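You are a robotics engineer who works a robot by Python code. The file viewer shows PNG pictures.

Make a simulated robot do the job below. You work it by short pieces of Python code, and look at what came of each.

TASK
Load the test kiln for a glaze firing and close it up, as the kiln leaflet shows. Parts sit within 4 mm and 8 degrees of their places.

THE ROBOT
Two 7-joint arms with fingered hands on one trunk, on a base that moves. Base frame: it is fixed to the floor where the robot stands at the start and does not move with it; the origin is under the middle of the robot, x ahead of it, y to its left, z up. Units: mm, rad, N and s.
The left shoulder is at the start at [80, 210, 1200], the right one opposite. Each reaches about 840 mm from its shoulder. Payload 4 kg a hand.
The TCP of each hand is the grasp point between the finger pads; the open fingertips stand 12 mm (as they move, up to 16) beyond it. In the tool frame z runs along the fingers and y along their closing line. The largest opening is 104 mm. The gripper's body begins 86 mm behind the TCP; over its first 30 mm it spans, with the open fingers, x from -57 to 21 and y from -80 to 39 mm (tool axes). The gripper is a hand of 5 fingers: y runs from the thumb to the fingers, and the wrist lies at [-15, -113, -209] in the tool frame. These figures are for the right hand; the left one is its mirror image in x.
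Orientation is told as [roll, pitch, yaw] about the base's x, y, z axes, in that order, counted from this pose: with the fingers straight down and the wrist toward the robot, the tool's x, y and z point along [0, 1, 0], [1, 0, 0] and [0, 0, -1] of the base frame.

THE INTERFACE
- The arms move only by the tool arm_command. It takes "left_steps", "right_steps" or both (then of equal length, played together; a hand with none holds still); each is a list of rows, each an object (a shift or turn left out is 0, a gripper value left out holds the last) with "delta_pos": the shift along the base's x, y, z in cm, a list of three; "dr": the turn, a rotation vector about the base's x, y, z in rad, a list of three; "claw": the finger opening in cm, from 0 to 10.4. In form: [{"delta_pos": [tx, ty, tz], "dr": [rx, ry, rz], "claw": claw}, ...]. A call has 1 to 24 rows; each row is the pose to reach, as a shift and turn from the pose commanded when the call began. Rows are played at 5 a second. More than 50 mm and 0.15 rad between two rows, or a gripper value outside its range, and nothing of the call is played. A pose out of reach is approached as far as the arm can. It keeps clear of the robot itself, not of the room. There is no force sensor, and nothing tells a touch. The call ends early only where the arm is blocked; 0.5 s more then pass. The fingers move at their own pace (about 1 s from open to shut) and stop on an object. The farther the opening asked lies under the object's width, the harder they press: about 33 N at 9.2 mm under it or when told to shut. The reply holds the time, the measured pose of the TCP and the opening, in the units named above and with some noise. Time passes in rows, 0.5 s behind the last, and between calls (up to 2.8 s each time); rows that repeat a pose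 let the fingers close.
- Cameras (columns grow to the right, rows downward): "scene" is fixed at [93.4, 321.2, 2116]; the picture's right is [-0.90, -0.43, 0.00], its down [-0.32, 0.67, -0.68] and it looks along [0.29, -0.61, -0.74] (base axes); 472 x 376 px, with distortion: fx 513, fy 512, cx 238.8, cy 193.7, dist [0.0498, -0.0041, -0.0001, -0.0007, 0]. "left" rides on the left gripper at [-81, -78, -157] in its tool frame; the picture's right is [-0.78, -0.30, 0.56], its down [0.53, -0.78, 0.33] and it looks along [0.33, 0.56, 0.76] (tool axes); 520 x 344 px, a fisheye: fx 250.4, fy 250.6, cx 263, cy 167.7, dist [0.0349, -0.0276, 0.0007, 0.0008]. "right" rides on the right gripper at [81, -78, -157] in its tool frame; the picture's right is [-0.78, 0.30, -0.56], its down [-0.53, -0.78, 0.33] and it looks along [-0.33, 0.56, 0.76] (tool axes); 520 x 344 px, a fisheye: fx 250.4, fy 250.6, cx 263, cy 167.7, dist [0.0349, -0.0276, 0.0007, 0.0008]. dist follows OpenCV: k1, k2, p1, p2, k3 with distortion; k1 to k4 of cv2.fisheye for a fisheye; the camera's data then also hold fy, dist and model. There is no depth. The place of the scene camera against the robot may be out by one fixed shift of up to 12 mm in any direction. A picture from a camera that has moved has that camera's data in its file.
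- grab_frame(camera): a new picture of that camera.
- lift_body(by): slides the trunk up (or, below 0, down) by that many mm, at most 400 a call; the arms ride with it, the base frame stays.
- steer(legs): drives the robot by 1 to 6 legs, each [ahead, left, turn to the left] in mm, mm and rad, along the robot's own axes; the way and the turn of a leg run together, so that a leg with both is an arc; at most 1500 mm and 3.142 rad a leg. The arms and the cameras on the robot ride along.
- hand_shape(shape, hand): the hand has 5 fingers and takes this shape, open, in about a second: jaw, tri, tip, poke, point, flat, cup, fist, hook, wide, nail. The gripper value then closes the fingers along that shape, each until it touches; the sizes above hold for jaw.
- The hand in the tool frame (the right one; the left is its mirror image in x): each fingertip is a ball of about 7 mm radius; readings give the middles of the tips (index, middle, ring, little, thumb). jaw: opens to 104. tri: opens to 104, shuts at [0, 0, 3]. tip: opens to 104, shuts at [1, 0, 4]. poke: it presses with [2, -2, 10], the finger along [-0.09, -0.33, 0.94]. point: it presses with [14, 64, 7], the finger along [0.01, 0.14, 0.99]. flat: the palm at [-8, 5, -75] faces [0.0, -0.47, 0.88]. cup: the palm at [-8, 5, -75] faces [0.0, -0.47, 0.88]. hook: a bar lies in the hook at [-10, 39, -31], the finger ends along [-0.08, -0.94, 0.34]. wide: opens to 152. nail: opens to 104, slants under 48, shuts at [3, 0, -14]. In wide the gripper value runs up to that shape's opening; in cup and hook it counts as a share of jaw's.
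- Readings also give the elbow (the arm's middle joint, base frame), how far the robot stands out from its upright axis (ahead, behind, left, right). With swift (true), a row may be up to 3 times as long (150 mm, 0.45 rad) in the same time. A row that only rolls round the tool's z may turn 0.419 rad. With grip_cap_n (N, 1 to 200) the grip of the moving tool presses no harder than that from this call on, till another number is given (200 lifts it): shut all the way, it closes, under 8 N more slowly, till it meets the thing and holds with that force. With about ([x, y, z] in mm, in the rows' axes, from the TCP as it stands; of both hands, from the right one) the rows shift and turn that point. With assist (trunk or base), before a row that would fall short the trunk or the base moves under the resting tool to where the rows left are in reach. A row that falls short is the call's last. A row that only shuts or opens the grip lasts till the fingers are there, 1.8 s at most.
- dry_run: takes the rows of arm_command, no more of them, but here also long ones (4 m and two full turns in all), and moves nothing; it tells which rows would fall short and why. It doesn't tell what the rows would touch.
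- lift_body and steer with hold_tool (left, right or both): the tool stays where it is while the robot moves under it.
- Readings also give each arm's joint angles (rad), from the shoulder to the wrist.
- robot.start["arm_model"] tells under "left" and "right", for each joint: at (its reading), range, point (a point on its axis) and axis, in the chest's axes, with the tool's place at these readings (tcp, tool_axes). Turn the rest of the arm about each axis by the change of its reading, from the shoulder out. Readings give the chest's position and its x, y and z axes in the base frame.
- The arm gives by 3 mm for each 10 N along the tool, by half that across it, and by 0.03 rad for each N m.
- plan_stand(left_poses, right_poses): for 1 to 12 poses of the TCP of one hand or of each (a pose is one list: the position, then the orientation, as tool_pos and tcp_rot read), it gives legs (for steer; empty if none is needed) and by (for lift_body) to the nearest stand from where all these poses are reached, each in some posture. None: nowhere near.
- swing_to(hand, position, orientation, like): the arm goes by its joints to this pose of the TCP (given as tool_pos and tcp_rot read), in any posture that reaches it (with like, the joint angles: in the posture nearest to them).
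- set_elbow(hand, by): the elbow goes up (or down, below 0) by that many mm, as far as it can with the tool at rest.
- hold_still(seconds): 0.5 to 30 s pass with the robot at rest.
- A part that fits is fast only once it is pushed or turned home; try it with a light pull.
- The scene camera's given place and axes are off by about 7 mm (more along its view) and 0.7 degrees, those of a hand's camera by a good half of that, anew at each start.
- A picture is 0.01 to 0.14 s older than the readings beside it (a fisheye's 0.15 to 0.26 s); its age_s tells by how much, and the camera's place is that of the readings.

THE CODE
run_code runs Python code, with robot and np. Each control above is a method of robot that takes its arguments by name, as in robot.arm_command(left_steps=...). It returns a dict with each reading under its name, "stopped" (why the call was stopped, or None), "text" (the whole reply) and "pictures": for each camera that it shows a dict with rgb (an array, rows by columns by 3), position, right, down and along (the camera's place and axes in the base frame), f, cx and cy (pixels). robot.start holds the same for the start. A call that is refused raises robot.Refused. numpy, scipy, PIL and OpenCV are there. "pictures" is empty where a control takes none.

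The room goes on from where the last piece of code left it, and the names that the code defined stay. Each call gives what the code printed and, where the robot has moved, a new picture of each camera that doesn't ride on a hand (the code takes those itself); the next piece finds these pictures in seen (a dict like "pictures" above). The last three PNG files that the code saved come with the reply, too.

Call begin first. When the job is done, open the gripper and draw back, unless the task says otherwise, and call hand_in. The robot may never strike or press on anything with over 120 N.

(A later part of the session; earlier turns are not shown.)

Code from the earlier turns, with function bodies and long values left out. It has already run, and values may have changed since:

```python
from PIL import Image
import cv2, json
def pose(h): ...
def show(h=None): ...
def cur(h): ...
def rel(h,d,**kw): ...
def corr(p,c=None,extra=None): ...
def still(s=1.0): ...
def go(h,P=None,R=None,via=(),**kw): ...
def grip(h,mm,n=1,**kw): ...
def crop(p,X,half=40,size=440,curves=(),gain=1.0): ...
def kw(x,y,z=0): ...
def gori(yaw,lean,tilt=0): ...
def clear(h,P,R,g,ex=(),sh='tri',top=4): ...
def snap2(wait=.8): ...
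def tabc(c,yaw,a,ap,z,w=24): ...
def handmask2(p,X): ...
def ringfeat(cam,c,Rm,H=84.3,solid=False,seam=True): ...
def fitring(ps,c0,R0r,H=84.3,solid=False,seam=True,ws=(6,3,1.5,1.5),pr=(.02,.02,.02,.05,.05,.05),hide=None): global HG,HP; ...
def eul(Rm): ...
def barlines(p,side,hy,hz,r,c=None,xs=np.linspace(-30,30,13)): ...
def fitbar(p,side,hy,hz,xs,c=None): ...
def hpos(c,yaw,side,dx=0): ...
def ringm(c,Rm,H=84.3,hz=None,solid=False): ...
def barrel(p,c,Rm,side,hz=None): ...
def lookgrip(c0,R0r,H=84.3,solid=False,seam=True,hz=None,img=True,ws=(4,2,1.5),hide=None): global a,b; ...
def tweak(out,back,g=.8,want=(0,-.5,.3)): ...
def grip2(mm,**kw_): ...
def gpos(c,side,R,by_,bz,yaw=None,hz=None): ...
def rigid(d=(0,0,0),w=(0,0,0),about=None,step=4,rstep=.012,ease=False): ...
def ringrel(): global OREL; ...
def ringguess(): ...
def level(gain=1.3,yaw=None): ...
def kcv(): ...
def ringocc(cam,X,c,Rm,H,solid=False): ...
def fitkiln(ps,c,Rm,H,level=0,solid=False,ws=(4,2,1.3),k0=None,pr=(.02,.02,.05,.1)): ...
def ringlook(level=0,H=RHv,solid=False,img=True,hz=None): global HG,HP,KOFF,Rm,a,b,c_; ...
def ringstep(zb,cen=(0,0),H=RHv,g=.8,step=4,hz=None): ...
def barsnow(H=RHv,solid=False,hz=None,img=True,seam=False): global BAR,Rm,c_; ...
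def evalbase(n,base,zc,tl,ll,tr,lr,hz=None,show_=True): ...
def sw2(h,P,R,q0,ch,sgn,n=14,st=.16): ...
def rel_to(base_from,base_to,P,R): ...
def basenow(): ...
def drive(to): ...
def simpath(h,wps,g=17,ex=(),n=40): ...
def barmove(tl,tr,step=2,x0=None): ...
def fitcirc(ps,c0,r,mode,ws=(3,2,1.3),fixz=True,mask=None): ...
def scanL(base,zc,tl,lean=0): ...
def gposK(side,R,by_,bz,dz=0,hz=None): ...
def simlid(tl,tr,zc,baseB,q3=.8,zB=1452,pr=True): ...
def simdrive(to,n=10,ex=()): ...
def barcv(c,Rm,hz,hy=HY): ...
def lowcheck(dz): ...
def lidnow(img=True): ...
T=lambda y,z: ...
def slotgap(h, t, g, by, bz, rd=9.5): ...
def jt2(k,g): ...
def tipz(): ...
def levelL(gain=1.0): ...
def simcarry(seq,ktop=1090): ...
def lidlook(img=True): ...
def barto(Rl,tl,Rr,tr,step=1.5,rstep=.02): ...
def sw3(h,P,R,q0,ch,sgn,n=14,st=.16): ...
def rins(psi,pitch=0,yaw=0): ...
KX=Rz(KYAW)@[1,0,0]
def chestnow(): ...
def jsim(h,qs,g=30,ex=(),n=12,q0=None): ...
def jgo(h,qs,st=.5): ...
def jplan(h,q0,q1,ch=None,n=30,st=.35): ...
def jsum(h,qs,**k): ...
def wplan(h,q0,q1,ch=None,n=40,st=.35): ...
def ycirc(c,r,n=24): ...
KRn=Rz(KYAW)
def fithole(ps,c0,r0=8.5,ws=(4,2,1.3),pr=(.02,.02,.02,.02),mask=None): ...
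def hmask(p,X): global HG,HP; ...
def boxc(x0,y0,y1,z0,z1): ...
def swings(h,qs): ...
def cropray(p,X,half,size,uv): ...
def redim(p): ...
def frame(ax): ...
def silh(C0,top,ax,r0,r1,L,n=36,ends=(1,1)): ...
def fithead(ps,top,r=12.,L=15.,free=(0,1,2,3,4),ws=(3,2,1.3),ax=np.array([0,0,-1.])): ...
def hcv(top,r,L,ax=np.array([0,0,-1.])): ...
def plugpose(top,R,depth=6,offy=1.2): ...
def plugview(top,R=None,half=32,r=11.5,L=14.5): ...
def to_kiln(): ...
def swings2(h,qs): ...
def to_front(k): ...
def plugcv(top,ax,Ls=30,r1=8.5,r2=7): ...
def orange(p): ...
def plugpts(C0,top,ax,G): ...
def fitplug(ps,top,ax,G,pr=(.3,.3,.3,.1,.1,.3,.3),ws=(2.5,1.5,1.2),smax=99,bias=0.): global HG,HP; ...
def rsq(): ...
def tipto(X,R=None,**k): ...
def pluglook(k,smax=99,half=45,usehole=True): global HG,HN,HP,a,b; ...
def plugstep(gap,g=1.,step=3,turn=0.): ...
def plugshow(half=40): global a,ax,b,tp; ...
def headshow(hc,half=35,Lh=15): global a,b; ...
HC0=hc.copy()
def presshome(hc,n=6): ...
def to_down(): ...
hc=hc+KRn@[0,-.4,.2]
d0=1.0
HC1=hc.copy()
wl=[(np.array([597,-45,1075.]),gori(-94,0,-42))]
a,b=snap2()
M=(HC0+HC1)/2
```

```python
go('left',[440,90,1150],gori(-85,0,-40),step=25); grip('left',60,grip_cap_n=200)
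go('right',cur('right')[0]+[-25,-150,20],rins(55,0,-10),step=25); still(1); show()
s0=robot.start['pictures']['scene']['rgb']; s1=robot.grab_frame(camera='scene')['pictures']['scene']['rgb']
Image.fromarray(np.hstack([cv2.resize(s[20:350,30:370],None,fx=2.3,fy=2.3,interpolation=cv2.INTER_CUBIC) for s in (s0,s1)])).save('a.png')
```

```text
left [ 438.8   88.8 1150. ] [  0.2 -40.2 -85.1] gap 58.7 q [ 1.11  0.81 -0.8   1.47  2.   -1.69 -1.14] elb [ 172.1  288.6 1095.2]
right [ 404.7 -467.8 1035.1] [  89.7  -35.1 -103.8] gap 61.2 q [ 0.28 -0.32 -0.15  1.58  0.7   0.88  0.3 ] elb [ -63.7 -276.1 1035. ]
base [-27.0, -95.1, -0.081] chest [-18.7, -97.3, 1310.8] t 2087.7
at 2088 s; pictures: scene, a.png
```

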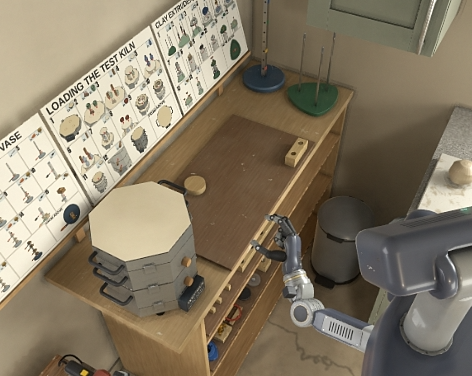

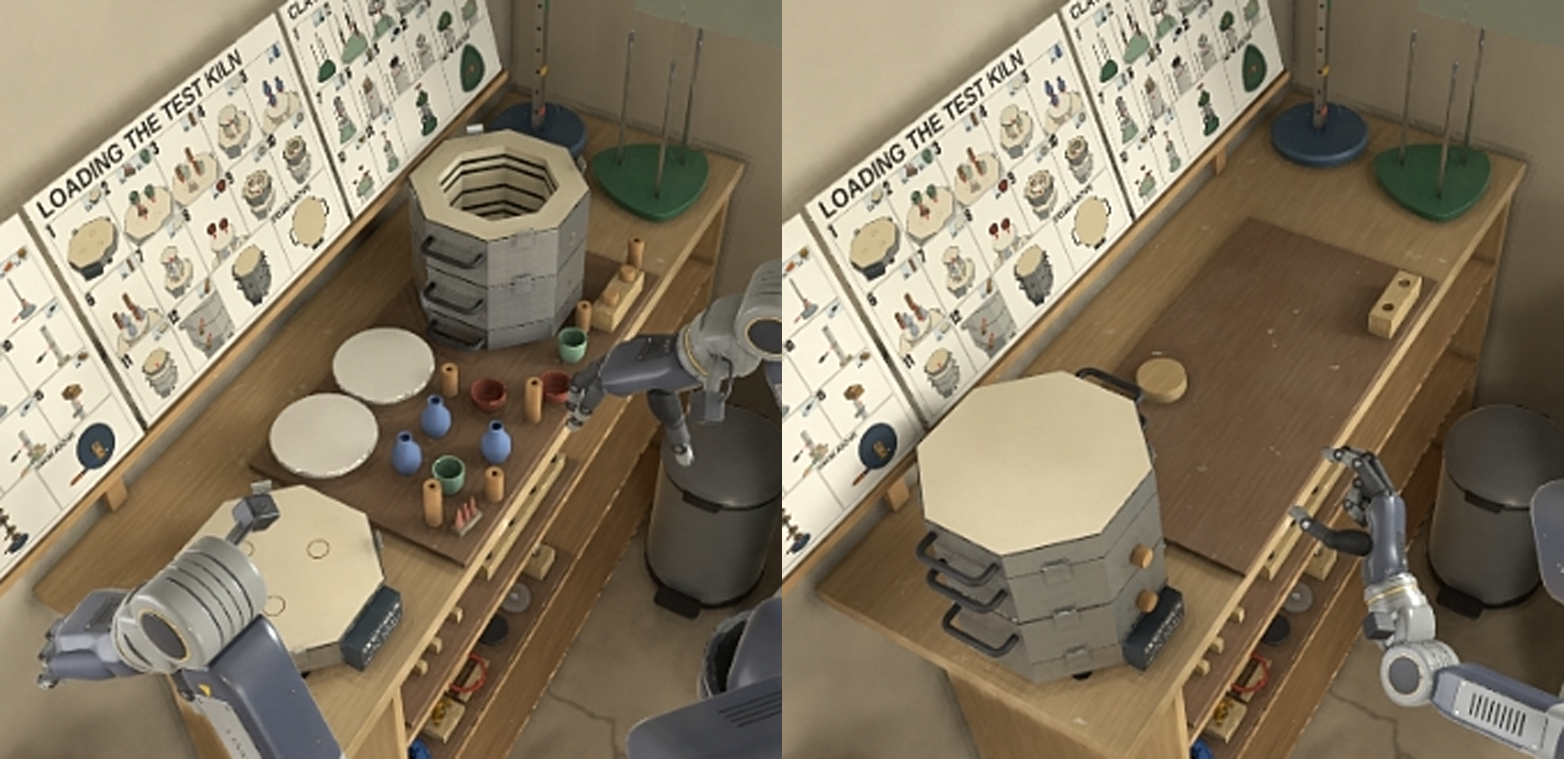

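```python
still(10); a,b=snap2()
Image.fromarray(np.hstack([crop(corr(a),kw(-60,0,90),190,780,[],1.15),crop(corr(b),kw(-20,-170,50),290,780,[],1.15)])).save('a.png')
print(clear('left',*pose('left'),60,top=1),clear('right',*pose('right'),60,top=1))
```

```text
[(287.1, 'tab')] [(149.5, 'kiln')]
at 2098 s; pictures: scene, a.png
```

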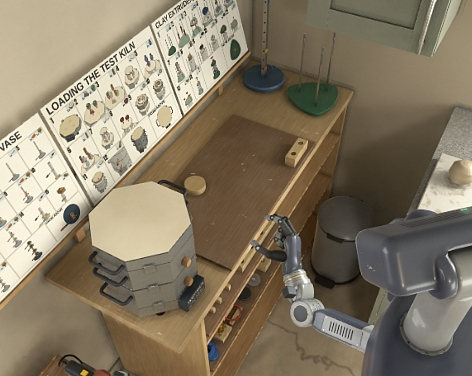

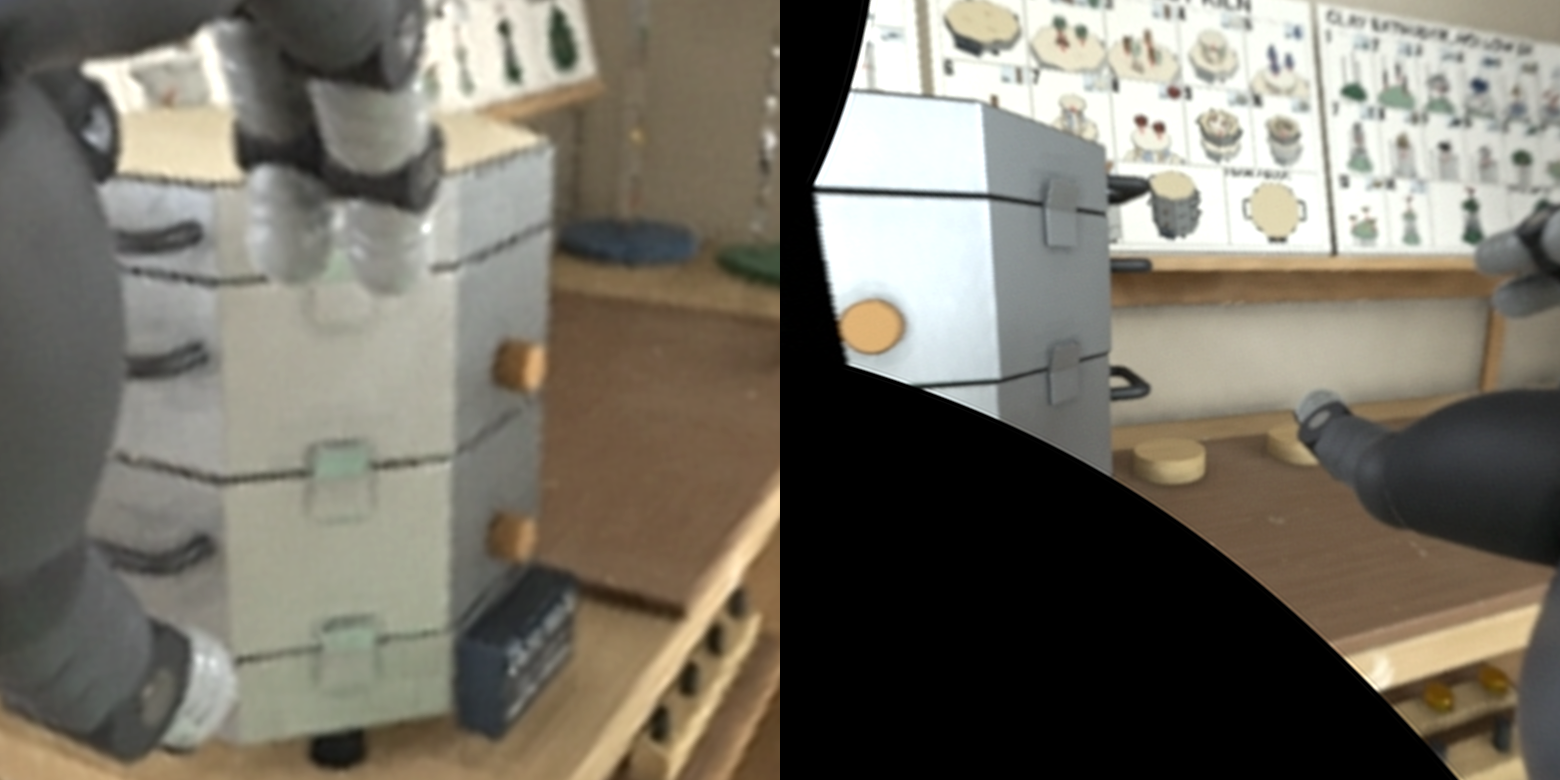

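Request:
hand_in()

```text
Handed in.
```

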